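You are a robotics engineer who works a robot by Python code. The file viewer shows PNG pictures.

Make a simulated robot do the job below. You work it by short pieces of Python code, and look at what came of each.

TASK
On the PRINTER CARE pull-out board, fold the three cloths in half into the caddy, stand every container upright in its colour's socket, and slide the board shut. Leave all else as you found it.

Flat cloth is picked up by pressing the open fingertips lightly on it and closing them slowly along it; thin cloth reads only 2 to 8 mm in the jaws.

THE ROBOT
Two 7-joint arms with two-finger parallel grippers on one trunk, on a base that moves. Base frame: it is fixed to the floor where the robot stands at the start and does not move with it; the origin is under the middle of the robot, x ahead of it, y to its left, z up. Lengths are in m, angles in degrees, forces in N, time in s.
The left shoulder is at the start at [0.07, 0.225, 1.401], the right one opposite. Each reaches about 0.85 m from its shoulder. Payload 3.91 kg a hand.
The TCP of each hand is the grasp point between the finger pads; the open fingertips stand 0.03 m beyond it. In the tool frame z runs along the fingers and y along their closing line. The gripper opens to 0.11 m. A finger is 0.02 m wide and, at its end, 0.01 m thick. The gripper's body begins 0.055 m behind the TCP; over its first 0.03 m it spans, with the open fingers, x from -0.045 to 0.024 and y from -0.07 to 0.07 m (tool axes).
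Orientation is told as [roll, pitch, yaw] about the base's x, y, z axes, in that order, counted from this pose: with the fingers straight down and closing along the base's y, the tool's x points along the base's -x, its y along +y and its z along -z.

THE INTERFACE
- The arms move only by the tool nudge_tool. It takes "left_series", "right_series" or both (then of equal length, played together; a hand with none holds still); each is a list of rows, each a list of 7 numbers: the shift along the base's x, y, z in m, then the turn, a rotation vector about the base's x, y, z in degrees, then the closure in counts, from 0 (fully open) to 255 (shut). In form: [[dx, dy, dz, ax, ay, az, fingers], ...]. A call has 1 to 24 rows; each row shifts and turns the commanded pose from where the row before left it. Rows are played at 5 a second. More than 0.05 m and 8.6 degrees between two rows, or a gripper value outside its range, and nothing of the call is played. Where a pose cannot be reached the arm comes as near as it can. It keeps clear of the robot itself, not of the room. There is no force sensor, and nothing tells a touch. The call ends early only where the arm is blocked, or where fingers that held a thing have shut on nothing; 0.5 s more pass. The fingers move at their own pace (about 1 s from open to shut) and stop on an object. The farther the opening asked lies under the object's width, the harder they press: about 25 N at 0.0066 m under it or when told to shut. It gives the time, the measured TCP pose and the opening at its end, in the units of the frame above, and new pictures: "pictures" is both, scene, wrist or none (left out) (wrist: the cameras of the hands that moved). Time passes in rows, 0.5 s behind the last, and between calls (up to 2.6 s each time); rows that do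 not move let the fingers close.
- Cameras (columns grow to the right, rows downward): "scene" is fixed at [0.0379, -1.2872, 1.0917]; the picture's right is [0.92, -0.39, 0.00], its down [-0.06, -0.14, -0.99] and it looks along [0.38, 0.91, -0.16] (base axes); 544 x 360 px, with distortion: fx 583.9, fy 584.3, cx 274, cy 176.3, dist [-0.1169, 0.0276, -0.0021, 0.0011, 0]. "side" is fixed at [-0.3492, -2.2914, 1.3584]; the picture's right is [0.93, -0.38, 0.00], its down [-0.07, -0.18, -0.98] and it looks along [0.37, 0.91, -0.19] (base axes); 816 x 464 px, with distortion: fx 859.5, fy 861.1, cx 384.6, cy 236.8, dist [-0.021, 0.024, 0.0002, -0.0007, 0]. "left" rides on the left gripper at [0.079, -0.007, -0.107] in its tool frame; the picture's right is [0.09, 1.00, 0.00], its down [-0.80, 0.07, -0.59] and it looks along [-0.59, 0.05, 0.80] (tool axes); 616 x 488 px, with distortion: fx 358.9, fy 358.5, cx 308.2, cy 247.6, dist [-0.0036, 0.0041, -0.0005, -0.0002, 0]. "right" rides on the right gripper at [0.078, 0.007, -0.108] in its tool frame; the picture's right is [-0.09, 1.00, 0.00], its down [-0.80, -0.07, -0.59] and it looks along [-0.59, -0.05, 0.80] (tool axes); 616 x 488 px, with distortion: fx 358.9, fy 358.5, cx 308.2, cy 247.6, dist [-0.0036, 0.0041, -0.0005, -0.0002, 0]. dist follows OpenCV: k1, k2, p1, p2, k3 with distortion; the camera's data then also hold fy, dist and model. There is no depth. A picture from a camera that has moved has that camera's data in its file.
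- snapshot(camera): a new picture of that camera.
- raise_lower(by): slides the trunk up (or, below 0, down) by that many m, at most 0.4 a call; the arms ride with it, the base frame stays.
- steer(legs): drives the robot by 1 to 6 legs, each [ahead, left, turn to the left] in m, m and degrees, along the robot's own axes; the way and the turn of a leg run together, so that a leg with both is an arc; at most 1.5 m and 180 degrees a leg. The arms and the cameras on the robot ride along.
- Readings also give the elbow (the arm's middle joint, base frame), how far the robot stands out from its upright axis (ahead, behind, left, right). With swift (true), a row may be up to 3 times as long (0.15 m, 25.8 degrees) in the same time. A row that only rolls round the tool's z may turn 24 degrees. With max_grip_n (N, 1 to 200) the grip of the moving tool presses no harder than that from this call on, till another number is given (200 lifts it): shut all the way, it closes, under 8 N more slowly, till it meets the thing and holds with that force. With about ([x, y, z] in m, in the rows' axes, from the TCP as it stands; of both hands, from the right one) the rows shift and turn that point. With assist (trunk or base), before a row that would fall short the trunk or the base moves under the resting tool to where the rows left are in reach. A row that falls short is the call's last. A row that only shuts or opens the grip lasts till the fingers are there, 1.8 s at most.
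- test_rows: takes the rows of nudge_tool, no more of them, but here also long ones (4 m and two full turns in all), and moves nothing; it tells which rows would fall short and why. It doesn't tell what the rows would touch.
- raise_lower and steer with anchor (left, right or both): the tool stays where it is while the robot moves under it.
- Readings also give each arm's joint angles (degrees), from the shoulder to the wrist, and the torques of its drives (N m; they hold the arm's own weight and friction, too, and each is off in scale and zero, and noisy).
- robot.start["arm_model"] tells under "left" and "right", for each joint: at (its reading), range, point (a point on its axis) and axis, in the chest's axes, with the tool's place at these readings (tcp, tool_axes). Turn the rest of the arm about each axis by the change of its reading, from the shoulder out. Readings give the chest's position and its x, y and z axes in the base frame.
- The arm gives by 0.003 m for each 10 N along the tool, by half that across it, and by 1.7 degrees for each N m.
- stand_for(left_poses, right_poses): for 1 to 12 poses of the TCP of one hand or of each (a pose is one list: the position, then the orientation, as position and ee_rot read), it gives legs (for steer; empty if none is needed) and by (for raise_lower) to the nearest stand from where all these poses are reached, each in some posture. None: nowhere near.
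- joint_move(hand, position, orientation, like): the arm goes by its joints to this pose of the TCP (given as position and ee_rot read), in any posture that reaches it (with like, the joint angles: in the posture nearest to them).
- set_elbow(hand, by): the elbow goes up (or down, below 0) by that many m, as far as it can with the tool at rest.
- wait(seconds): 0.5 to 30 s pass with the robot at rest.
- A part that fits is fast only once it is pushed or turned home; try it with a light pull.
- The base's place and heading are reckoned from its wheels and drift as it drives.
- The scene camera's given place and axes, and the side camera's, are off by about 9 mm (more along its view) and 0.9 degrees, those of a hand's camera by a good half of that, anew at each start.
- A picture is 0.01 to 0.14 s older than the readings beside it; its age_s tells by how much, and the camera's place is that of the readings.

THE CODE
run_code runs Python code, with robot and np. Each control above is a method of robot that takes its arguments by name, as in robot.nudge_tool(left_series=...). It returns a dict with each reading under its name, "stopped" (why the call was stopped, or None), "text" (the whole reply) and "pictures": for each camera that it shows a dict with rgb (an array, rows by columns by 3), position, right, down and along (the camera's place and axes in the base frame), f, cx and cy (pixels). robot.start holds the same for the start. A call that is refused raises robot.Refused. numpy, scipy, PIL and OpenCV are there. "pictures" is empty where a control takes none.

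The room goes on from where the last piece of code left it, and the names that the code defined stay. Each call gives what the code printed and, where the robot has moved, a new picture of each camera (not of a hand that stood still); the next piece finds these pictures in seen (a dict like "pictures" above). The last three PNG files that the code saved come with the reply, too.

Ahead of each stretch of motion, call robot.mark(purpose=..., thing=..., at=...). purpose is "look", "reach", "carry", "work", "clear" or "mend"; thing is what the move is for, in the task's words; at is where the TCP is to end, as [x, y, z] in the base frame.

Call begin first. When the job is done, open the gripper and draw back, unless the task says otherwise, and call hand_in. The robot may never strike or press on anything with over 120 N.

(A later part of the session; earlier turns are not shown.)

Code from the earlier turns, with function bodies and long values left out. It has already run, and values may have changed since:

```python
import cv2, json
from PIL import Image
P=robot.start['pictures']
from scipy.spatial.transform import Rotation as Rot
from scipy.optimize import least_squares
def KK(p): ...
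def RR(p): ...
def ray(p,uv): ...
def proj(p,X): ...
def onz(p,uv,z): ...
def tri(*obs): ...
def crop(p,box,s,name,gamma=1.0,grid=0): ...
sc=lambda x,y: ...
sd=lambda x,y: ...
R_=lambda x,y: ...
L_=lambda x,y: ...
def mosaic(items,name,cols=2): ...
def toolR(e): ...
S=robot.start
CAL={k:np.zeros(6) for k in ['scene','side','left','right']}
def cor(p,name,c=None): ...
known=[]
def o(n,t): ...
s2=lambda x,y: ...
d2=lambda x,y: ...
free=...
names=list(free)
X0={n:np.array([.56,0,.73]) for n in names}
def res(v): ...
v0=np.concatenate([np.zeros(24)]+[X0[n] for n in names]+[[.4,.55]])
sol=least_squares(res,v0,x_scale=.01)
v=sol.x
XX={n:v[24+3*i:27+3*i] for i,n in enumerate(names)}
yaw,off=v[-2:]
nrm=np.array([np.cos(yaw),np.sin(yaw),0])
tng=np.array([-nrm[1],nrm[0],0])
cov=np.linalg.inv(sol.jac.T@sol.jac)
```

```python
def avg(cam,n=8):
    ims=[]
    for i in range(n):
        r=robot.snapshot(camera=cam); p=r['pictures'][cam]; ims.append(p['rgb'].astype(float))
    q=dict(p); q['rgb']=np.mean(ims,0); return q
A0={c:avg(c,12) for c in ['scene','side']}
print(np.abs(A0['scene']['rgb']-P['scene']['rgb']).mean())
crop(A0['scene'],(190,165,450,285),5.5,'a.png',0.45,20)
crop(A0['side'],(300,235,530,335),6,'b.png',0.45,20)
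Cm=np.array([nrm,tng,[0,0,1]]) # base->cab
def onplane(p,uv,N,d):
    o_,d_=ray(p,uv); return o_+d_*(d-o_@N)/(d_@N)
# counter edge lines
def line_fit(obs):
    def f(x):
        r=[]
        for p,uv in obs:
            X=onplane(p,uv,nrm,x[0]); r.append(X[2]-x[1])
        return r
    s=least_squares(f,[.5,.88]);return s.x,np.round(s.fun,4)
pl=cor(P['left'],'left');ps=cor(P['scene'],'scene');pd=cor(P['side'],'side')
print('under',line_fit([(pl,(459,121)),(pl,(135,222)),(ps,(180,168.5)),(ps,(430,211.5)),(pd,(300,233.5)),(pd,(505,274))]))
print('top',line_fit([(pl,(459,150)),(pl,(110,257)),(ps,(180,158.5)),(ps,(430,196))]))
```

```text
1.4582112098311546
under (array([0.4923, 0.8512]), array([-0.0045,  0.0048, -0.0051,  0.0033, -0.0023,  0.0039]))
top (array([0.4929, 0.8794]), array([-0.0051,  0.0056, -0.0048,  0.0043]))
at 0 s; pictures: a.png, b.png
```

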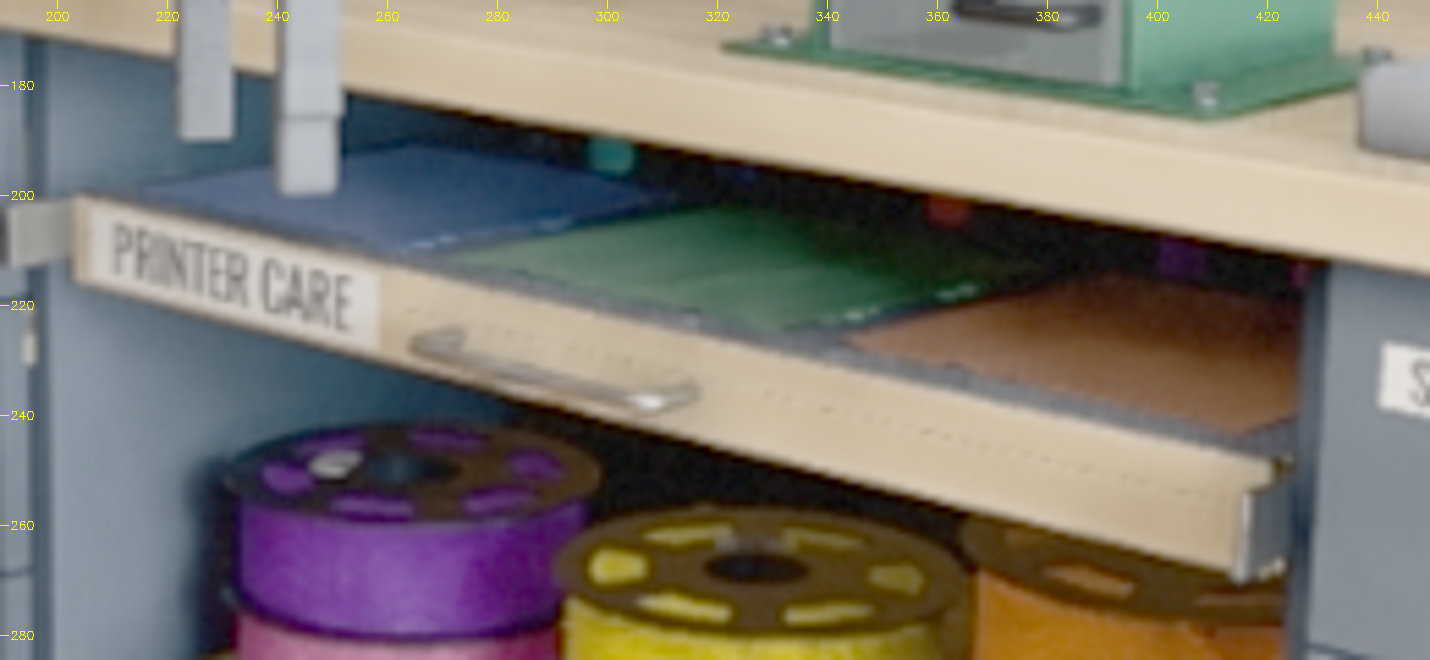

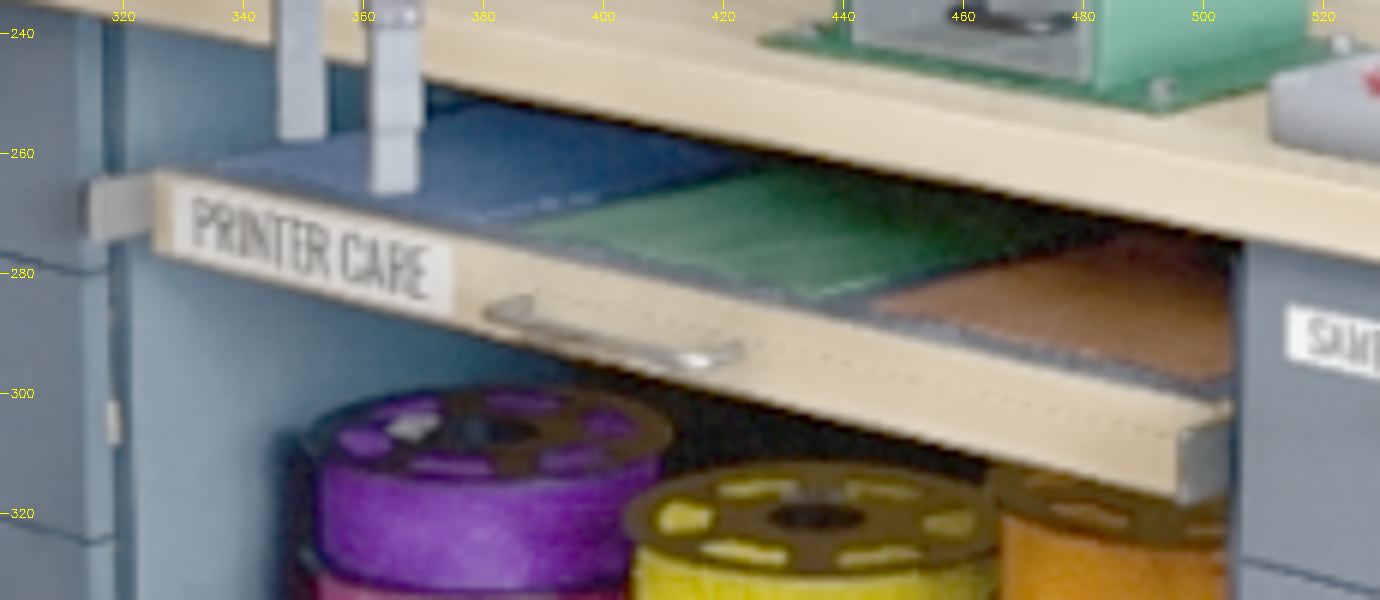

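```python
from scipy.ndimage import map_coordinates, gaussian_filter
def edge(p,a,b,n=10,w=3,sign=0):
    g=gaussian_filter(np.asarray(p['rgb'],float),(.6,.6,0))
    a=np.array(a,float);b=np.array(b,float);d=(b-a)/np.linalg.norm(b-a);m=np.array([-d[1],d[0]])
    out=[]
    ss=np.arange(-w,w+.01,.1)
    for f in np.linspace(0,1,n):
        c=a+(b-a)*f
        pr=0
        for k in (-2,-1,0,1,2):
            q=c[None]+ss[:,None]*m+k*d
            pr=pr+np.stack([map_coordinates(g[...,ch],[q[:,1],q[:,0]],order=3,mode='nearest') for ch in range(3)],1)
        gr=np.gradient(pr,axis=0)
        gg=np.linalg.norm(gr,axis=1) if sign==0 else sign*gr.sum(1)
        out.append(c+ss[np.argmax(gg)]*m)
    return np.array(out)
L={}
L['under']=[(P['left'],'left',edge(P['left'],(455,121),(405,137),4)),(P['left'],'left',edge(P['left'],(570,87),(455,121),4)),
 (A0['scene'],'scene',edge(A0['scene'],(30,141),(210,173),6,4)),(A0['scene'],'scene',edge(A0['scene'],(260,181.5),(535,228),8,4)),
 (A0['side'],'side',edge(A0['side'],(185,212),(335,241),6,4)),(A0['side'],'side',edge(A0['side'],(380,249),(650,301),8,4))]
L['shelf']=[(P['right'],'right',edge(P['right'],(230,263),(420,173),8,4)),(P['right'],'right',edge(P['right'],(470,151),(605,88),6,4)),(P['left'],'left',edge(P['left'],(150,152),(355,77),8,4))]
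L['floor']=[(P['right'],'right',edge(P['right'],(250,173),(520,26),8,4)),(P['left'],'left',edge(P['left'],(80,134),(330,35),8,4))]
L['bbot']=[(P['right'],'right',edge(P['right'],(548,243),(612,221),4,3)),(P['right'],'right',edge(P['right'],(415,293),(462,275),3,3)),(A0['scene'],'scene',edge(A0['scene'],(210,217.5),(408,267),8,3)),(A0['side'],'side',edge(A0['side'],(330,277.5),(490,316),8,3))]
for cam in ['left','right','scene','side']:
    im=np.asarray(P[cam]['rgb']).copy()
    im=cv2.resize(im,None,fx=2,fy=2,interpolation=cv2.INTER_CUBIC)
    for n in L:
        for p,c,e in L[n]:
            if c==cam:
                for q in e: cv2.circle(im,(int(q[0]*2+1),int(q[1]*2+1)),2,(255,0,0),-1)
    if cam!='side': Image.fromarray(im).save(cam+'.png')
free.pop('bTR',None); names=list(free); ln=list(L)
L0={'under':[.49,.85],'shelf':[.54,.46],'floor':[.52,.1],'bbot':[.53,.715]}
def res(v):
    C={k:v[6*i:6*i+6] for i,k in enumerate(CAL)}
    X={n:v[24+3*i:27+3*i] for i,n in enumerate(names)}
    b=24+3*len(names)
    yaw,off=v[-2:]; nrm=np.array([np.cos(yaw),np.sin(yaw),0]);tg=np.array([-nrm[1],nrm[0],0])
    r=[]
    for k in C:
        f=1 if k in('scene','side') else .6
        r+=list(C[k]/(f*np.array([.006,.006,.012,.011,.011,.011])))
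    for p,n,uv,Xk,s in known: r+=list((proj(cor(p,n,C[n]),Xk)[0]-uv)/s)
    for n in names:
        for p,c,uv in free[n]: r+=list((proj(cor(p,c,C[c]),X[n])[0]-uv)/(.7 if c in('scene','side') else 1.2))
    for n in ['BR','TR','BL','TL','bTL','bBL']: r.append((X[n]@nrm-off)/.001)
    r+=[(X['BR'][2]-X['BL'][2])/.001,(X['TR'][2]-X['TL'][2])/.001,(X['hR'][2]-X['hL'][2])/.001,((X['hR']-X['hL'])@nrm)/.001]
    r+=list((X['BR']-X['TR'])[:2]/.001)+list((X['BL']-X['TL'])[:2]/.001)
    for i,n in enumerate(ln):
        ln_,lz=v[b+2*i:b+2*i+2]; Q=ln_*nrm+np.array([0,0,lz])
        for p,c,e in L[n]:
            pc=cor(p,c,C[c]); N=np.cross(Q-pc['position'],tg);N/=np.linalg.norm(N)
            for uv in e: r.append(ray(pc,uv)[1]@N*p['f']/.7)
    r.append((v[b+6]-off)/.001)
    return np.array(r)
v0=np.concatenate([np.concatenate(list(CAL.values()))]+[XX[n] for n in names]+[L0[n] for n in ln]+[[.42,.53]])
sol=least_squares(res,v0,x_scale=.01,loss='soft_l1')
v=sol.x
for i,k in enumerate(CAL): CAL[k]=v[6*i:6*i+6].copy(); print(k,CAL[k][:3],np.degrees(CAL[k][3:]))
XX={n:v[24+3*i:27+3*i] for i,n in enumerate(names)}
yaw,off=v[-2:]
nrm=np.array([np.cos(yaw),np.sin(yaw),0]);tng=np.array([-nrm[1],nrm[0],0])
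print(np.degrees(yaw),off,sol.cost,v[24+3*len(names):])
for n in names: print(n,XX[n],XX[n]@nrm,XX[n]@tng)
print(np.round(sol.fun,1))
```

```text
scene [ 0.0004  0.0076 -0.0211] [0.0649 0.4339 0.6409]
side [-0.0026 -0.0045  0.005 ] [-0.0971  0.4343 -0.3955]
left [0.0065 0.0066 0.0162] [-0.1032 -0.0058 -0.0846]
right [-0.0019 -0.0022  0.0017] [ 0.065  -0.3336 -0.1172]
23.88843146852627 0.5308434256217256 16.293749451440057 [0.4926 0.8504 0.5463 0.4607 0.5251 0.0837 0.5306 0.7144 0.4169 0.5308]
BR [0.5514 0.0656 0.7173] 0.5307323964815358 -0.16334637476151045
TR [0.5514 0.0654 0.7535] 0.530606514760195 -0.1634728617922779
BL [0.4668 0.2573 0.7173] 0.5310308488189569 0.04625452668245787
TL [0.4667 0.2572 0.7541] 0.5308392469811701 0.04616688887486601
hR [ 0.6012 -0.1208  0.735 ] 0.500757105685901 -0.3539439220837839
hL [0.5464 0.0026 0.7348] 0.500705477987614 -0.21887444005192933
bTL [0.4618 0.2683 0.7586] 0.5308526218126298 0.0583325123063783
bBL [0.4618 0.2692 0.715 ] 0.5312724423783458 0.059088221319240956
shL [0.4691 0.2837 0.479 ] 0.5437612167014821 0.06944449589721362
[ 0.1  1.3 -1.8  0.1  0.7  1.  -0.4 -0.7  0.4 -0.2  0.7 -0.6  1.8  1.8
  2.2 -0.3 -0.  -0.2 -0.5 -0.6  0.2  0.2 -0.9 -0.3 -0.1 -0.8  0.5  1.1
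 -0.7 -0.8 -0.   0.4  0.  -0.5  0.4  0.9 -0.2 -0.6  0.1  1.  -0.4  0.4
 -0.5 -0.7  0.5  0.   0.3 -0.4 -0.5  0.3 -0.2 -0.1 -0.4 -0.3  0.8  0.3
  0.1 -0.1  0.3 -0.4 -0.1 -0.3  0.2 -0.3  0.1  0.1  0.3  0.3  0.   0.4
 -0.4 -0.9 -0.3 -0.3 -0.2  1.5 -0.4  0.9  0.2  0.5  0.5 -0.1 -0.1 -0.1
  0.  -0.5  0.3 -0.3 -0.3 -0.  -0.2 -0.2  0.2  0.2 -0.  -0.3  0.5 -0.1
 -0.1 -0.7  0.1 -0.2 -0.1  0.2 -0.  -0.  -0.1 -0.2  0.2 -0.   0.   0.4
  0.  -0.6  0.1  0.1  0.1  0.2  0.1  0.2  0.   0.1  0.1  0.1 -0.3 -0.
 -0.1  0.  -0.2  0.  -0.1 -0.2 -0.1 -0.  -0.2  0.  -0.1 -0.1 -0.1  0.1
  0.   0.2  0.   0.   0.   0.2  0.2  0.2 -0.1 -0.2  0.1 -0.1  0.  -0.
  0.3  0.2 -0.1 -0.1  0.1  0.  -0.   0.   0.1 -0.1 -0.1  0.2 -0.1  0.1
 -0.   0.   0.1  0.1  0.2  0.1 -0.1 -0.  -0.1 -0.3  0.2  0.1 -0.1  0.
 -0.1  0.1 -0.  -0.1  0.  -0.1 -0.  -0.2  0.   0.   0.   0.2 -0.1 -0.
 -0.  -0.1 -0.1 -0.  -0.1  0.6  0.5 -0.3 -0.4 -0.2 -0.   0.1  0.1  0.5
  0.5  0.1 -0.3  0.  -0.  -0.1  0.  -0.3]
at 0 s; pictures: left.png, right.png, scene.png
```

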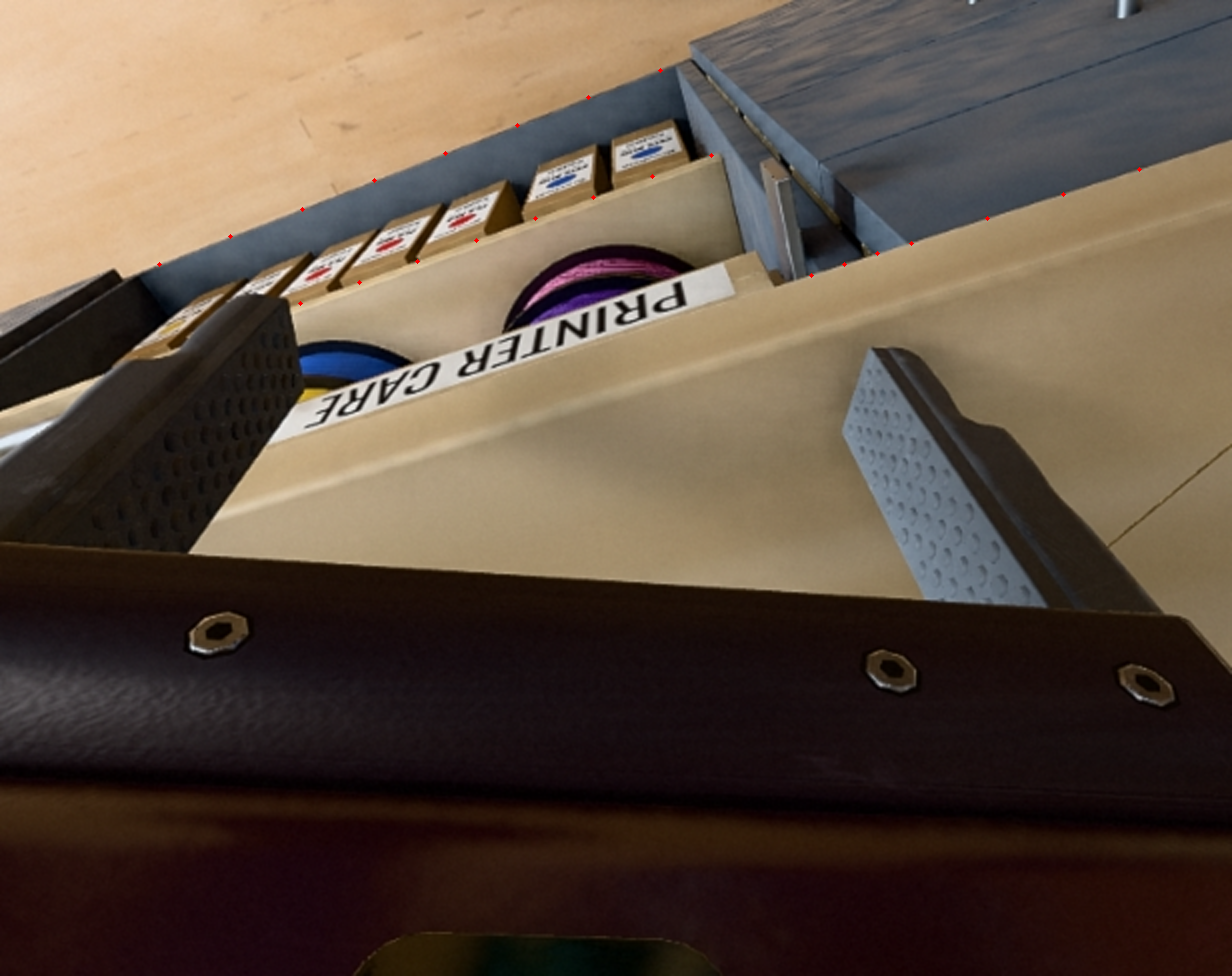

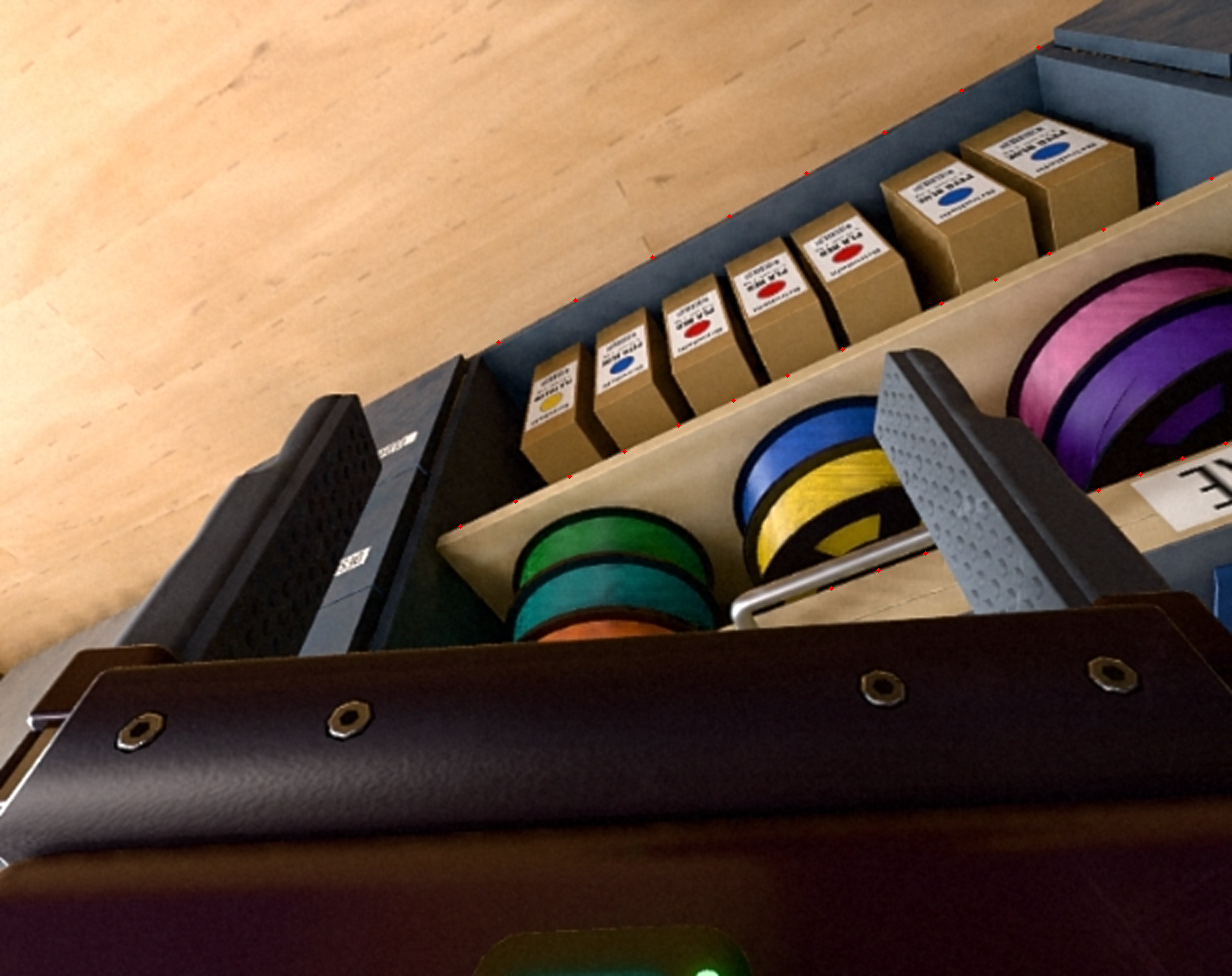

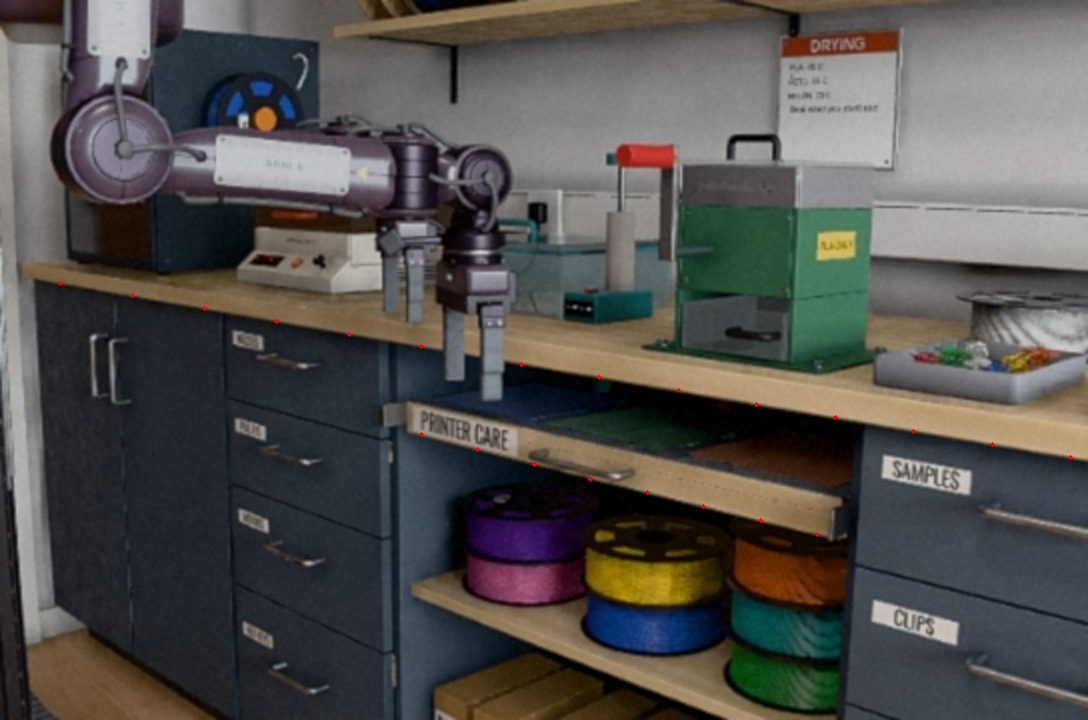

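```python
AM=robot.start['arm_model']
def fk(h,q,full=False):
    m=AM[h];R=np.eye(3);t=np.zeros(3);pts=[]
    for i in range(7):
        a=np.array(m['axis'][i]);p=np.array(m['point'][i])
        pts.append(R@p+t)
        Ri=Rot.from_rotvec(a/np.linalg.norm(a)*np.radians(q[i]-m['at'][i])).as_matrix()
        t=R@(p-Ri@p)+t;R=R@Ri
    tcp=R@np.array(m['tcp'])+t;TR=R@np.array(m['tool_axes']).T
    return (tcp,TR,pts) if full else (tcp,TR)
def ik(h,pos,R,q0,w=.002):
    rg=np.array(AM[h]['range']);q0=np.clip(np.array(q0,float),rg[:,0]+2.1,rg[:,1]-2.1)
    def f(q):
        p,T=fk(h,q);return np.concatenate([(p-pos)*100,Rot.from_matrix(T@R.T).as_rotvec()*20,(q-q0)*w])
    s=least_squares(f,q0,bounds=(rg[:,0]+2,rg[:,1]-2));return s.x,np.linalg.norm(s.fun[:6])
def Rtool(z,y):
    z=np.array(z,float);z/=np.linalg.norm(z);y=np.array(y,float);y-=z*(y@z);y/=np.linalg.norm(y)
    return np.array([np.cross(y,z),y,z]).T
for nb,zc in [(-.15,1.25),(-.2,1.2),(-.15,1.15)]:
  for tilt in [20,35]:
    th=np.radians(tilt);print('base',nb,zc,'tilt',tilt)
    q=np.array(S['right_joint angles']);q[5]=0;q[6]=90
    for pull in [0,.15,.3,.4,.47]:
        R=Rtool([np.cos(th),0,-np.sin(th)],[np.sin(th),0,np.cos(th)])
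        q,e=ik('right',np.array([.488-pull-nb,-.03,.74-zc]),R,q)
        print(pull,np.round(q),round(e,2),np.round(fk('right',q,True)[2][3],2))
print(proj(cor(P['side'],'side'),[[-.1,0,1],[-.2,0,1],[0,0,1.15],[0,0,1.2],[0.28,0,.2],[0,0,.2]]))
```

```text
base -0.15 1.25 tilt 20
0 [ 16. -18.  -9.  43.  19.  10.  84.] 0.0 [ 0.17 -0.13 -0.27]
0.15 [-15. -15. -20.  76.  21.   8.  81.] 0.0 [ 0.01 -0.14 -0.28]
0.3 [-38.  -9. -27.  89.  24.  18.  80.] 0.0 [-0.1  -0.17 -0.24]
0.4 [-50.  -6. -31.  91.  27.  29.  82.] 0.0 [-0.15 -0.18 -0.2 ]
0.47 [-58.  -5. -32.  90.  28.  37.  84.] 0.0 [-0.18 -0.19 -0.17]
base -0.15 1.25 tilt 35
0 [ 17. -17. -13.  50.  22. -13.  85.] 0.0 [ 0.17 -0.13 -0.27]
0.15 [-13. -13. -24.  82.  28. -15.  80.] 0.0 [ 0.02 -0.15 -0.29]
0.3 [-36.  -7. -33.  97.  33.  -5.  80.] 0.0 [-0.1  -0.18 -0.25]
0.4 [-50.  -2. -38. 101.  36.   6.  82.] 0.0 [-0.15 -0.2  -0.21]
0.47 [-57.   0. -40. 100.  38.  15.  84.] 0.0 [-0.18 -0.21 -0.18]
base -0.2 1.2 tilt 20
0 [ 23. -18. -10.  43.  20.   3.  85.] 0.0 [ 0.2  -0.13 -0.25]
0.15 [ -9. -14. -21.  80.  23.  -1.  80.] 0.0 [ 0.04 -0.14 -0.29]
0.3 [-34.  -8. -30.  97.  28.   7.  78.] 0.0 [-0.08 -0.17 -0.26]
0.4 [-48.  -4. -35. 102.  31.  17.  79.] 0.0 [-0.14 -0.2  -0.21]
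0.47 [-56.  -1. -38. 102.  33.  26.  81.] 0.0 [-0.17 -0.21 -0.18]
base -0.2 1.2 tilt 35
0 [ 25. -17. -13.  48.  23. -20.  86.] 0.0 [ 0.21 -0.13 -0.25]
0.15 [ -6. -13. -25.  84.  31. -24.  79.] 0.0 [ 0.06 -0.15 -0.29]
0.3 [-30.  -5. -36. 103.  38. -16.  77.] 0.0 [-0.07 -0.19 -0.27]
0.4 [-44.   1. -42. 109.  42.  -6.  78.] 0.0 [-0.13 -0.22 -0.23]
0.47 [-53.   5. -46. 110.  45.   3.  80.] 0.0 [-0.16 -0.23 -0.19]
base -0.15 1.15 tilt 20
0 [  8. -17. -17.  71.  23.  -9.  79.] 0.0 [ 0.12 -0.13 -0.28]
0.15 [-20. -11. -28.  97.  28.  -6.  75.] 0.0 [-0.01 -0.16 -0.28]
0.3 [-43.  -3. -38. 110.  34.   6.  75.] 0.0 [-0.13 -0.2  -0.23]
0.4 [-56.   3. -43. 112.  38.  19.  77.] 0.0 [-0.18 -0.23 -0.18]
0.47 [-64.   6. -46. 110.  41.  29.  80.] 0.0 [-0.2  -0.24 -0.14]
base -0.15 1.15 tilt 35
0 [ 12. -17. -18.  73.  29. -30.  78.] 0.0 [ 0.15 -0.13 -0.27]
0.15 [-15. -11. -32. 100.  38. -28.  72.] 0.0 [ 0.01 -0.16 -0.29]
0.3 [-38.  -1. -44. 116.  46. -16.  71.] 0.0 [-0.1  -0.21 -0.25]
0.4 [-51.   7. -52. 119.  51.  -3.  74.] 0.0 [-0.16 -0.24 -0.2 ]
0.47 [-59.  11. -56. 118.  54.   8.  77.] 0.0 [-0.18 -0.27 -0.16]
[[150.363  212.8581]
 [110.4939 215.5247]
 [186.0796 153.692 ]
 [185.0951 134.5186]
 [298.9944 471.9679]
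 [203.7575 489.3774]]
at 0 s; pictures: none, as the robot has not moved
```

```python
Cm=np.array([nrm,tng,[0,0,1.]])
def B(c): return Cm.T@np.array(c,float)
def Cc(b): return Cm@np.array(b,float)
tgt=B([-.16,-.286,0]);th=yaw
V=np.array([[np.sin(th)/th,-(1-np.cos(th))/th],[(1-np.cos(th))/th,np.sin(th)/th]])
leg=np.linalg.solve(V,tgt[:2]);print(tgt,leg)
robot.mark(purpose='reach',thing='PRINTER CARE pull-out board handle',at=list(B([.488,-.31,.74])))
r=robot.steer(legs=[[float(leg[0]),float(leg[1]),float(np.degrees(th))]])
print(r['text']); ST=r
```

```text
[-0.0305 -0.3263  0.    ] [-0.0981 -0.3152]
t: 2.1
left_position: [0.29, 0.0329, 0.9197]
left_ee_rot: [0.1, 0.0, 23.9]
left_gripper_width: 0.11
left_joint angles: [-3.0, -0.2, -2.4, 97.7, -2.5, -94.6, 5.0]
left_joint torques: [8.79, -0.13, 0.18, 7.57, 0.09, 0.06, -0.04]
left_elbow: [-0.049, -0.093, 1.101]
right_position: [0.4166, -0.3153, 0.8875]
right_ee_rot: [0.1, 0.1, 23.8]
right_gripper_width: 0.11
right_joint angles: [-6.6, 1.3, -11.1, 96.4, 5.1, -89.6, 6.0]
right_joint torques: [7.97, -1.53, -1.3, 8.29, 0.06, -0.14, 0.07]
right_elbow: [0.116, -0.514, 1.101]
trunk travel left (down, up): [-0.896, 0.044]
robot x, y, heading: [-0.0277, -0.3274, 24.0]
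stands out: [0.48, 0.26, 0.28, 0.29]
chest position: [-0.0234, -0.3307, 1.401]
chest axes: [[0.9148, 0.4039, -0.0012], [-0.4039, 0.9148, 0.0033], [0.0024, -0.0025, 1.0]]
at 2 s; pictures: scene, right, left, side
```

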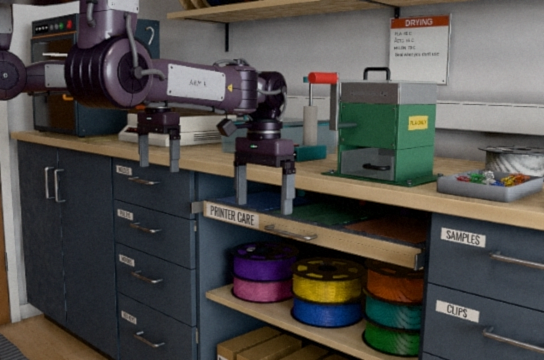

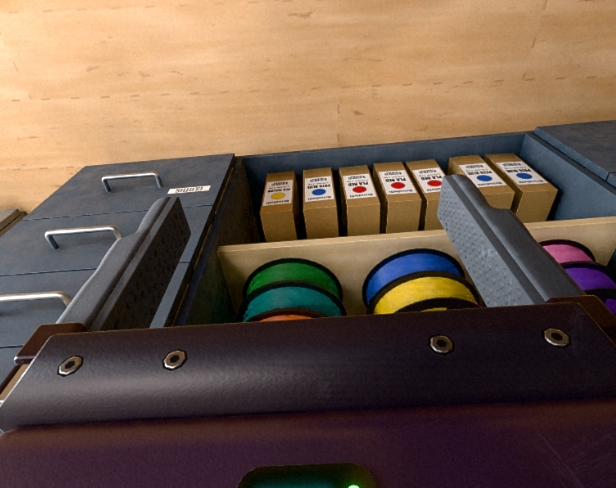

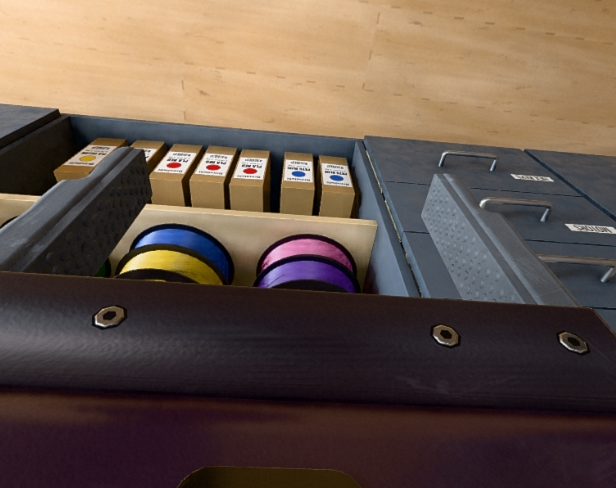

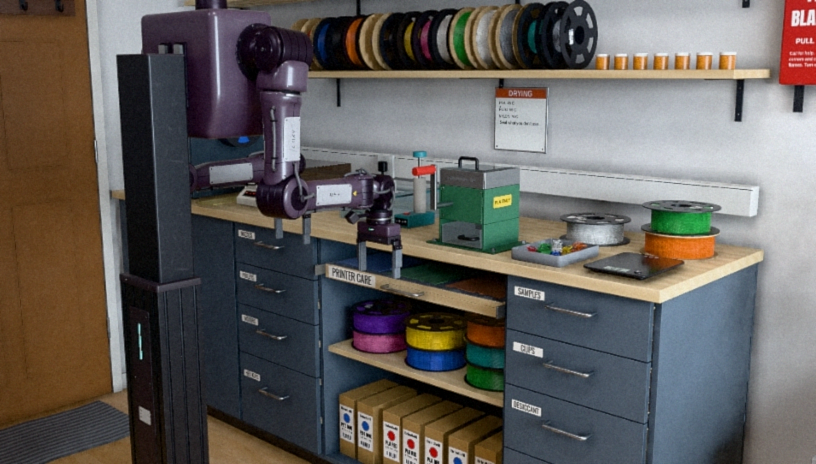

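```python
V1=dict(seen)
for h in ['left','right']:
    pc=cor(V1[h],h)
    if h=='left': 
        e=edge(V1[h],(148,205),(372,221),6,4);e2=edge(V1[h],(80,116),(350,139),6,4)
        print('shL',Cc(onz(pc,(377,221),.479)))
    else:
        e=edge(V1[h],(222,246),(435,231),6,4);e2=edge(V1[h],(245,157),(520,132),6,4)
    print(h,np.array([Cc(onz(pc,u,.4607)) for u in e])[:,:2].T,np.array([Cc(onz(pc,u,.0837)) for u in e2])[:,:2].T)
    R=toolR(ST[h+'_ee_rot']);t=np.array(ST[h+'_position'])
    pts=[t+R@np.array([0,y,.03]) for y in(-.06,.06)]
    print(proj(cor(V1['scene'],'scene'),pts),proj(cor(V1['side'],'side'),pts))
mosaic([(V1['scene'],(120,140,310,230),6,.7,10),(V1['side'],(250,205,440,295),6,.7,10)],'b.png',1)
```

```text
shL [0.541  0.0648 0.479 ]
left [[ 0.5512  0.5513  0.5514  0.5507  0.5504  0.5499]
 [-0.3406 -0.2624 -0.1832 -0.103  -0.0218  0.0604]] [[ 0.5313  0.5305  0.5306  0.5309  0.5303  0.5306]
 [-0.6388 -0.5045 -0.3684 -0.2302 -0.0897  0.053 ]]
[[174.209  171.647 ]
 [144.3184 166.0329]] [[306.2595 243.0191]
 [279.1059 237.4194]]
right [[ 0.5487  0.5489  0.5489  0.5485  0.5488  0.549 ]
 [-0.64   -0.5613 -0.4834 -0.4064 -0.3302 -0.2548]] [[ 0.5276  0.5279  0.5276  0.5275  0.5275  0.5275]
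 [-0.6453 -0.4992 -0.3553 -0.2133 -0.0733  0.0648]]
[[287.0046 213.6036]
 [241.4263 203.5812]] [[396.0816 277.1132]
 [362.3691 269.557 ]]
at 2 s; pictures: b.png
```

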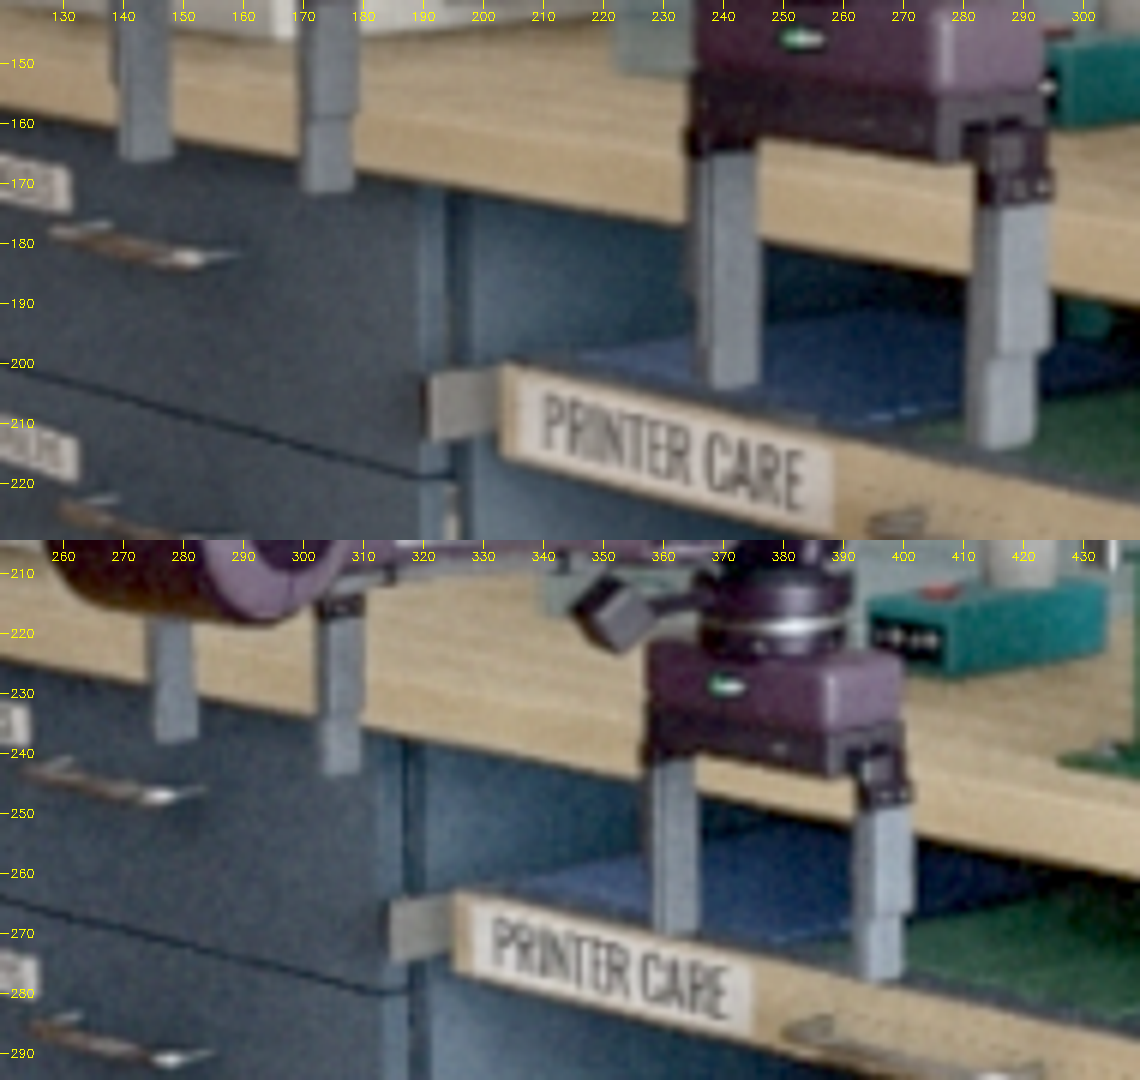

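```python
from scipy.spatial.transform import Slerp
def meas(h,r=None):
    r=r or ST
    return Cc(r[h+'_position']),Cm@toolR(r[h+'_ee_rot'])
CMD={h:list(meas(h))+[0] for h in ['left','right']}
def cnt(w): return float(np.clip(255*(1-w/.11),0,255))
def down(yaw_=0,tilt=0,roll=0):
    # yaw about z; tilt>0: fingers point forward (about the closing line)
    return Rot.from_euler('z',yaw_,degrees=True).as_matrix()@Rot.from_euler('y',-tilt,degrees=True).as_matrix()@Rot.from_euler('x',roll,degrees=True).as_matrix()@np.diag([-1.,1,-1])
def seg(a,b,step=.04,rstep=8,n=None):
    d=np.linalg.norm(b[0]-a[0]);ang=np.degrees(Rot.from_matrix(b[1]@a[1].T).magnitude())
    n=n or max(1,int(np.ceil(max(d/step,ang/rstep)-1e-6)))
    rv=Rot.from_matrix(b[1]@a[1].T).as_rotvec()
    return [[a[0]+(b[0]-a[0])*f,Rot.from_rotvec(rv*f).as_matrix()@a[1],a[2]+(b[2]-a[2])*f] for f in np.arange(1,n+1)/n]
def path(h,wps,start=None):
    # wps: (pos,R,grip[,step or n]) None = keep
    cur=start or CMD[h];out=[]
    for w in wps:
        b=[cur[0] if w[0] is None else np.array(w[0],float),cur[1] if w[1] is None else w[1],cur[2] if w[2] is None else w[2]]
        k=w[3] if len(w)>3 else .04
        out+=seg(cur,b,n=k) if isinstance(k,int) else seg(cur,b,step=k)
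        cur=b
    return out
def rows(h,ps,start=None):
    cur=start or CMD[h];out=[]
    for p in ps:
        out.append([float(x) for x in list(B(p[0]-cur[0]))+list(B(Rot.from_matrix(p[1]@cur[1].T).as_rotvec(degrees=True)))]+[int(round(p[2]))]);cur=p
    return out
def pad(d):
    n=max(len(v) for v in d.values())
    return {h:v+[v[-1]]*(n-len(v)) for h,v in d.items()}
def test(**d):
    d=pad(d);r=robot.test_rows(**{h+'_series':rows(h,v) for h,v in d.items()});print(r['text']);return r
def report():
    for h in ['left','right']:
        p,R=meas(h);print(h,p,'err',np.round((p-CMD[h][0])*1000,1),'rot',np.round(Rot.from_matrix(R@CMD[h][1].T).as_rotvec(degrees=True),1),'w',ST[h+'_gripper_width'],ST[h+'_joint angles'])
    print('t',ST['t'],'chest',Cc(ST['chest position']),'stopped',ST['stopped'])
def go(kw={},quiet=False,**d):
    global ST
    d=pad(d);n=len(next(iter(d.values())))
    nch=int(np.ceil(n/24));m=int(np.ceil(n/nch))
    for i in range(0,n,m):
        ST=robot.nudge_tool(**{h+'_series':rows(h,v[i:i+m]) for h,v in d.items()},**kw)
        for h,v in d.items(): CMD[h]=list(v[i:i+m][-1])
        if ST['stopped']:
            print(ST['text']);break
    if not quiet: report()
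    return ST['stopped'] is None
def Rh(th,ps):
    th,ps=np.radians([th,ps])
    return Rtool(np.cos(ps)*np.array([np.cos(th),0,-np.sin(th)])+np.sin(ps)*np.array([0,1,0]),[-np.sin(th),0,-np.cos(th)])
ch=Cc(ST['chest position']);print(ch,CMD)
for zc in [1.26,1.22]:
    R=Rh(18,20);q=np.array(ST['right_joint angles']);q[5]=0;q[6]=-90
    for pull in [0,.15,.3,.4,.47]:
        q,e=ik('right',np.array([.501-pull,-.305,.735])-.015*R[:,2]-[ch[0],ch[1],zc],R,q)
        pts=fk('right',q,True)[2]
        print(pull,np.round(q),round(e,2),np.round(pts[3],2),np.round(pts[4],2),np.round(pts[5],2))
```

```text
[-0.1553 -0.2929  1.401 ] {'left': [array([ 0.2785, -0.0874,  0.9197]), array([[-1.    , -0.0002, -0.    ],
       [-0.0002,  1.    ,  0.0017],
       [ 0.    ,  0.0017, -1.    ]]), 0], 'right': [array([ 0.2532, -0.457 ,  0.8875]), array([[-1.    ,  0.0015, -0.0017],
       [ 0.0015,  1.    ,  0.0017],
       [ 0.0017,  0.0017, -1.    ]]), 0]}
0 [ 20.  -8. -15.  40.  -3.  12. -87.] 0.0 [ 0.19 -0.18 -0.27] [ 0.41 -0.11 -0.43] [ 0.47 -0.08 -0.47]
0.15 [-11.  -3. -20.  74.  -0.   8. -90.] 0.0 [ 0.03 -0.2  -0.3 ] [ 0.26 -0.11 -0.43] [ 0.32 -0.08 -0.47]
0.3 [-34.   1. -24.  89.   4.  16. -94.] 0.0 [-0.09 -0.22 -0.26] [ 0.12 -0.11 -0.43] [ 0.17 -0.08 -0.47]
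0.4 [-47.   4. -27.  92.   6.  26. -97.] 0.0 [-0.14 -0.24 -0.22] [ 0.02 -0.11 -0.42] [ 0.07 -0.08 -0.47]
0.47 [-54.   5. -28.  91.   7.  34. -98.] 0.0 [-0.17 -0.24 -0.19] [-0.04 -0.11 -0.41] [ 0.   -0.08 -0.47]
0 [ 14.  -7. -15.  54.  -4.   3. -87.] 0.0 [ 0.16 -0.19 -0.28] [ 0.41 -0.11 -0.4 ] [ 0.47 -0.08 -0.43]
0.15 [-14.  -2. -20.  84.   0.   1. -91.] 0.0 [ 0.01 -0.21 -0.29] [ 0.26 -0.11 -0.4 ] [ 0.32 -0.08 -0.43]
0.3 [-38.   3. -25.  99.   5.  11. -95.] 0.0 [-0.1  -0.23 -0.25] [ 0.11 -0.11 -0.39] [ 0.17 -0.08 -0.43]
0.4 [-51.   6. -28. 102.   7.  21. -98.] 0.0 [-0.16 -0.25 -0.2 ] [ 0.02 -0.11 -0.38] [ 0.07 -0.08 -0.43]
0.47 [-59.   8. -30. 101.   9.  30. -99.] 0.0 [-0.18 -0.26 -0.17] [-0.04 -0.11 -0.37] [ 0.   -0.08 -0.43]
at 2 s; pictures: none, as the robot has not moved
```

```python
RH=Rh(18,20);BAR=np.array([.501,-.305,.735]);G=BAR-.015*RH[:,2]
robot.mark(purpose='reach',thing='PRINTER CARE pull-out board handle',at=list(B(G)))
ST=robot.raise_lower(by=-.15,anchor='left')
CMD={h:list(meas(h))+[0] for h in ['left','right']};report()
pr=path('right',[(G-.045*RH[:,2],RH,cnt(.036))])
t_=test(right=pr)
print(t_.keys())
```

```text
left [ 0.2787 -0.0862  0.9193] err [0. 0. 0.] rot [0. 0. 0.] w 0.11 [-3.2, -0.1, -2.7, 97.9, -2.4, -94.7, 5.2]
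right [ 0.2531 -0.4562  0.8858] err [0. 0. 0.] rot [0. 0. 0.] w 0.11 [-6.8, 1.3, -10.8, 96.3, 5.0, -89.3, 5.8]
t 2.7 chest [-0.1539 -0.2894  1.401 ] stopped None
right hand would fall short: row 14, 15, 16 (row 14: the arm would meet the robot's body; short by 0.012 m and 5.0 degrees; the last pose is in reach with the trunk moved by -0.15 m; with assist the robot looks for a place from which the rows are in reach)
dict_keys(['stopped', 'text', 'right hand would fall short', 'pictures'])
at 3 s; pictures: scene, side
```

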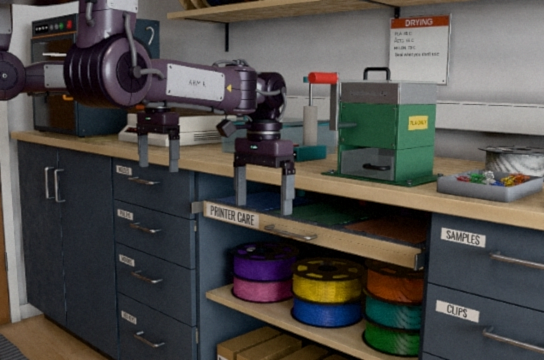

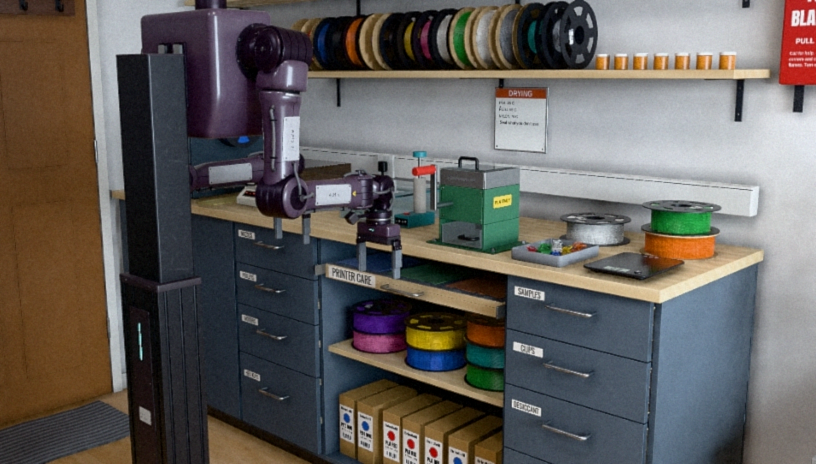

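```python
print(ST['text'])
ch=Cc(ST['chest position'])
for zc in [1.35,1.3,1.25]:
  for p,R in [([.2787,-.086,.919],down()),([.2,-.086,.95],down(0,20)),([.25,-.086,.98],down(0,30))]:
    q,e=ik('left',np.array(p)-[ch[0],ch[1],zc],R,ST['left_joint angles']);print(zc,p,np.round(q),round(e,2))
```

```text
t: 2.7
left_position: [0.2897, 0.034, 0.9193]
left_ee_rot: [0.0, 0.1, 23.9]
left_gripper_width: 0.11
left_joint angles: [-3.2, -0.1, -2.7, 97.9, -2.4, -94.7, 5.2]
left_joint torques: [9.15, -0.35, -0.25, 7.38, 0.15, 0.02, 0.05]
left_elbow: [-0.05, -0.093, 1.101]
left hand out of reach, approached as far as the arm can: row 1
right_position: [0.4161, -0.3146, 0.8858]
right_ee_rot: [0.0, 0.1, 23.8]
right_gripper_width: 0.11
right_joint angles: [-6.8, 1.3, -10.8, 96.3, 5.0, -89.3, 5.8]
right_joint torques: [8.42, -2.08, -0.58, 7.93, -0.05, -0.09, -0.02]
right_elbow: [0.114, -0.514, 1.101]
trunk travel left (down, up): [-0.895, 0.045]
robot x, y, heading: [-0.0277, -0.3272, 24.0]
stands out: [0.48, 0.26, 0.28, 0.28]
chest position: [-0.0235, -0.3269, 1.401]
chest axes: [[0.9149, 0.4037, -0.0022], [-0.4037, 0.9149, 0.0007], [0.0023, 0.0002, 1.0]]
1.35 [0.2787, -0.086, 0.919] [  -2.   -0.   -3.  104.   -2. -103.    5.] 0.0
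1.35 [0.2, -0.086, 0.95] [-30.   7.  -6. 131.  -0. -81.   9.] 0.0
1.35 [0.25, -0.086, 0.98] [-25.   9.  -7. 130.   2. -75.   9.] 0.0
1.3 [0.2787, -0.086, 0.919] [   0.   -1.   -2.  110.   -2. -111.    5.] 0.0
1.3 [0.2, -0.086, 0.95] [-28.   5.  -5. 138.  -2. -90.   9.] 0.0
1.3 [0.25, -0.086, 0.98] [-21.   7.  -5. 136.  -2. -85.  10.] 0.0
1.25 [0.2787, -0.086, 0.919] [   1.   -0.   -3.  117.    0. -113.    3.] 1.82
1.25 [0.2, -0.086, 0.95] [ -20.  -18.    9.  142.  -40. -102.   21.] 0.01
1.25 [0.25, -0.086, 0.98] [-16.   4.  -4. 141.  -3. -95.   9.] 0.0
at 3 s; pictures: none, as the robot has not moved
```

```python
pre=G-.08*RH[:,2]
pr=path('right',[(pre+[0,0,.15],RH,cnt(.036))])
pl=path('left',[([.26,-.12,1.09],down(0,12),0,len(pr))])
t_=test(right=pr,left=pl)
if 'fall short' not in t_['text'] or 'no row' in t_['text']:
    if go(right=pr,left=pl):
        ST=robot.raise_lower(by=-.15)
        for h in CMD: CMD[h][0]=CMD[h][0]+[0,0,-.15]
        report()
```

```text
left hand would fall short: row 5, 6, 7, 8, 9, 10, 11, 12, 13, 14, 15, 16 (row 5: the arm would meet the robot's body; short by 0.01 m and 1.0 degrees; another posture of the arm reaches the last pose; with assist the robot looks for a place from which the rows are in reach)
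at 3 s; pictures: scene, side
```

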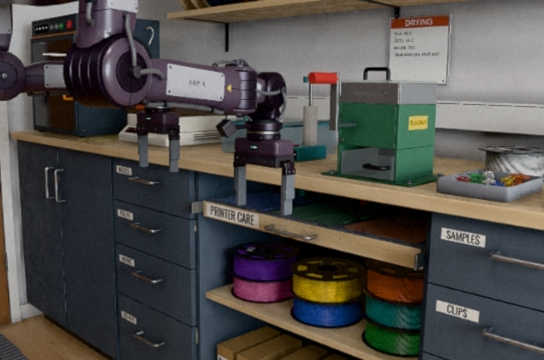

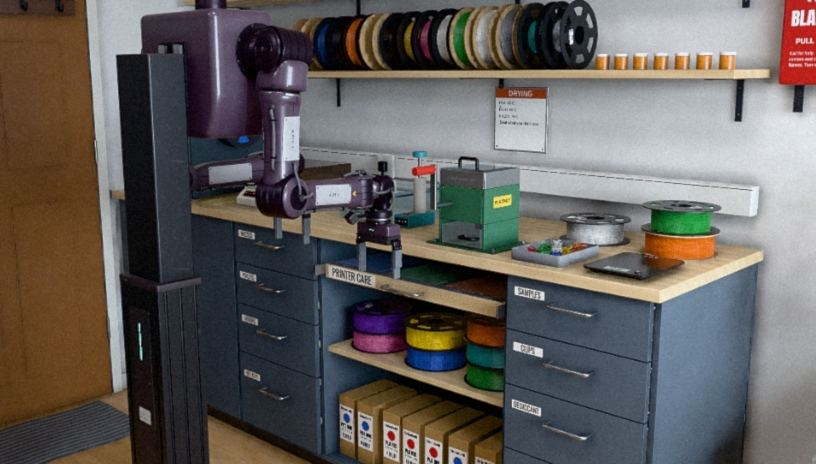

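```python
for p,R in [([.26,-.12,1.09],down(0,20)),([.26,-.12,1.09],down(0,26)),([.26,-.12,1.07],down(0,20)),([.28,-.1,1.1],down(-40,15)),([.30,-.05,1.12],down(-70,15)),([.30,-.05,1.14],down(-90,15))]:
    pl=path('left',[(p,R,0,len(pr))])
    q,e=ik('left',np.array(p)-ch,R,ST['left_joint angles']);print(p,np.round(q),round(e,2))
    t_=test(right=pr,left=pl)
```

```text
[0.26, -0.12, 1.09] [  -9.    6.  -11.  131.   -3. -101.   15.] 0.0
left hand would fall short: row 12, 13, 14, 15, 16 (row 12: the arm would meet the robot's body; short by 0.01 m and 1.0 degrees; another posture of the arm reaches the last pose; with assist the robot looks for a place from which the rows are in reach)
[0.26, -0.12, 1.09] [-13.  10. -13. 133.  -2. -93.  19.] 0.0
every row is in reach
[0.26, -0.12, 1.07] [-11.   7. -12. 129.  -2. -97.  16.] 0.0
every row is in reach
[0.28, -0.1, 1.1] [   0.  -15.    7.  124.  -11. -112.  -39.] 0.0
left hand would fall short: row 3, 4, 5, 6, 7, 8, 9, 10, 11, 12, 13, 14, 15, 16 (row 3: the arm would meet the robot's body; short by 0.01 m and 2.0 degrees; another posture of the arm reaches the last pose; with assist the robot looks for a place from which the rows are in reach)
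[0.3, -0.05, 1.12] [   7.  -14.   14.  120.   -0. -113.  -83.] 3.26
left hand would fall short: row 2, 3, 4, 5, 6, 7, 8, 9, 10, 11, 12, 13, 14, 15, 16 (row 2: the arm would meet the robot's body; short by 0.011 m and 4.0 degrees; another posture of the arm reaches the last pose; with assist the robot looks for a place from which the rows are in reach)
[0.3, -0.05, 1.14] [   7.  -13.   14.  120.   -0. -113. -102.] 5.78
left hand would fall short: row 2, 3, 4, 5, 6, 7, 8, 9, 10, 11, 12, 13, 14, 15, 16 (row 2: the arm would meet the robot's body; short by 0.014 m and 6.0 degrees; another posture of the arm reaches the last pose; with assist the robot looks for a place from which the rows are in reach)
at 3 s; pictures: scene, side
```

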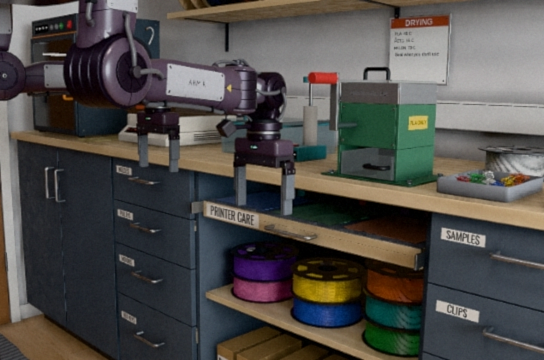

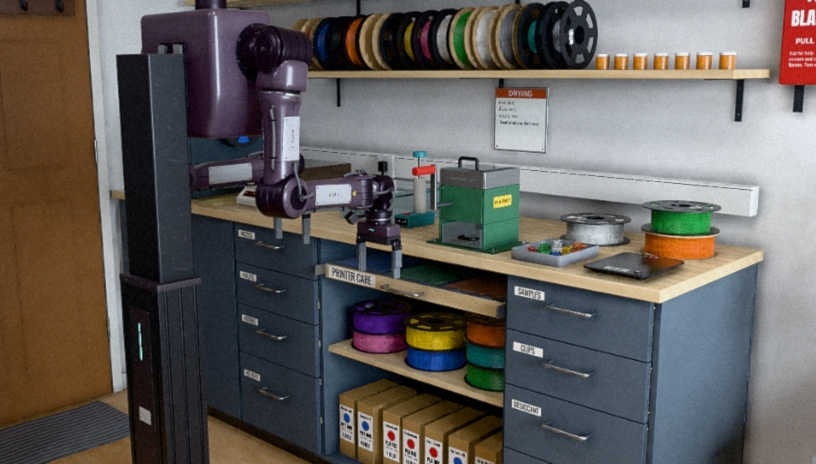

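```python
pl=path('left',[([.26,-.12,1.07],down(0,20),0,len(pr))])
if go(right=pr,left=pl):
    ST=robot.raise_lower(by=-.15)
    for h in CMD: CMD[h][0]=CMD[h][0]+[0,0,-.15]
    report()
```

```text
left [ 0.2599 -0.119   1.0702] err [-0.1  1.   0.2] rot [-0.2  0.1  0. ] w 0.11 [-11.9, 2.1, -7.3, 129.7, -14.7, -98.0, 22.0]
right [ 0.4153 -0.3367  0.9138] err [-0.8  0.8  1.2] rot [0.1 0.2 0. ] w 0.0359 [36.7, 25.9, -96.9, 69.6, 40.4, -17.8, -22.5]
t 7.3 chest [-0.1528 -0.2885  1.3995] stopped None
left [ 0.2597 -0.1189  0.9207] err [-0.3  1.1  0.7] rot [-0.2  0.1  0. ] w 0.11 [-11.8, 2.2, -7.4, 129.7, -14.1, -98.0, 21.6]
right [ 0.4155 -0.3366  0.764 ] err [-0.6  0.9  1.4] rot [ 0.1  0.2 -0.1] w 0.0359 [37.3, 25.8, -97.8, 69.5, 40.6, -18.2, -21.9]
t 9.7 chest [-0.1535 -0.2885  1.2495] stopped None
at 10 s; pictures: scene, right, left, side
```

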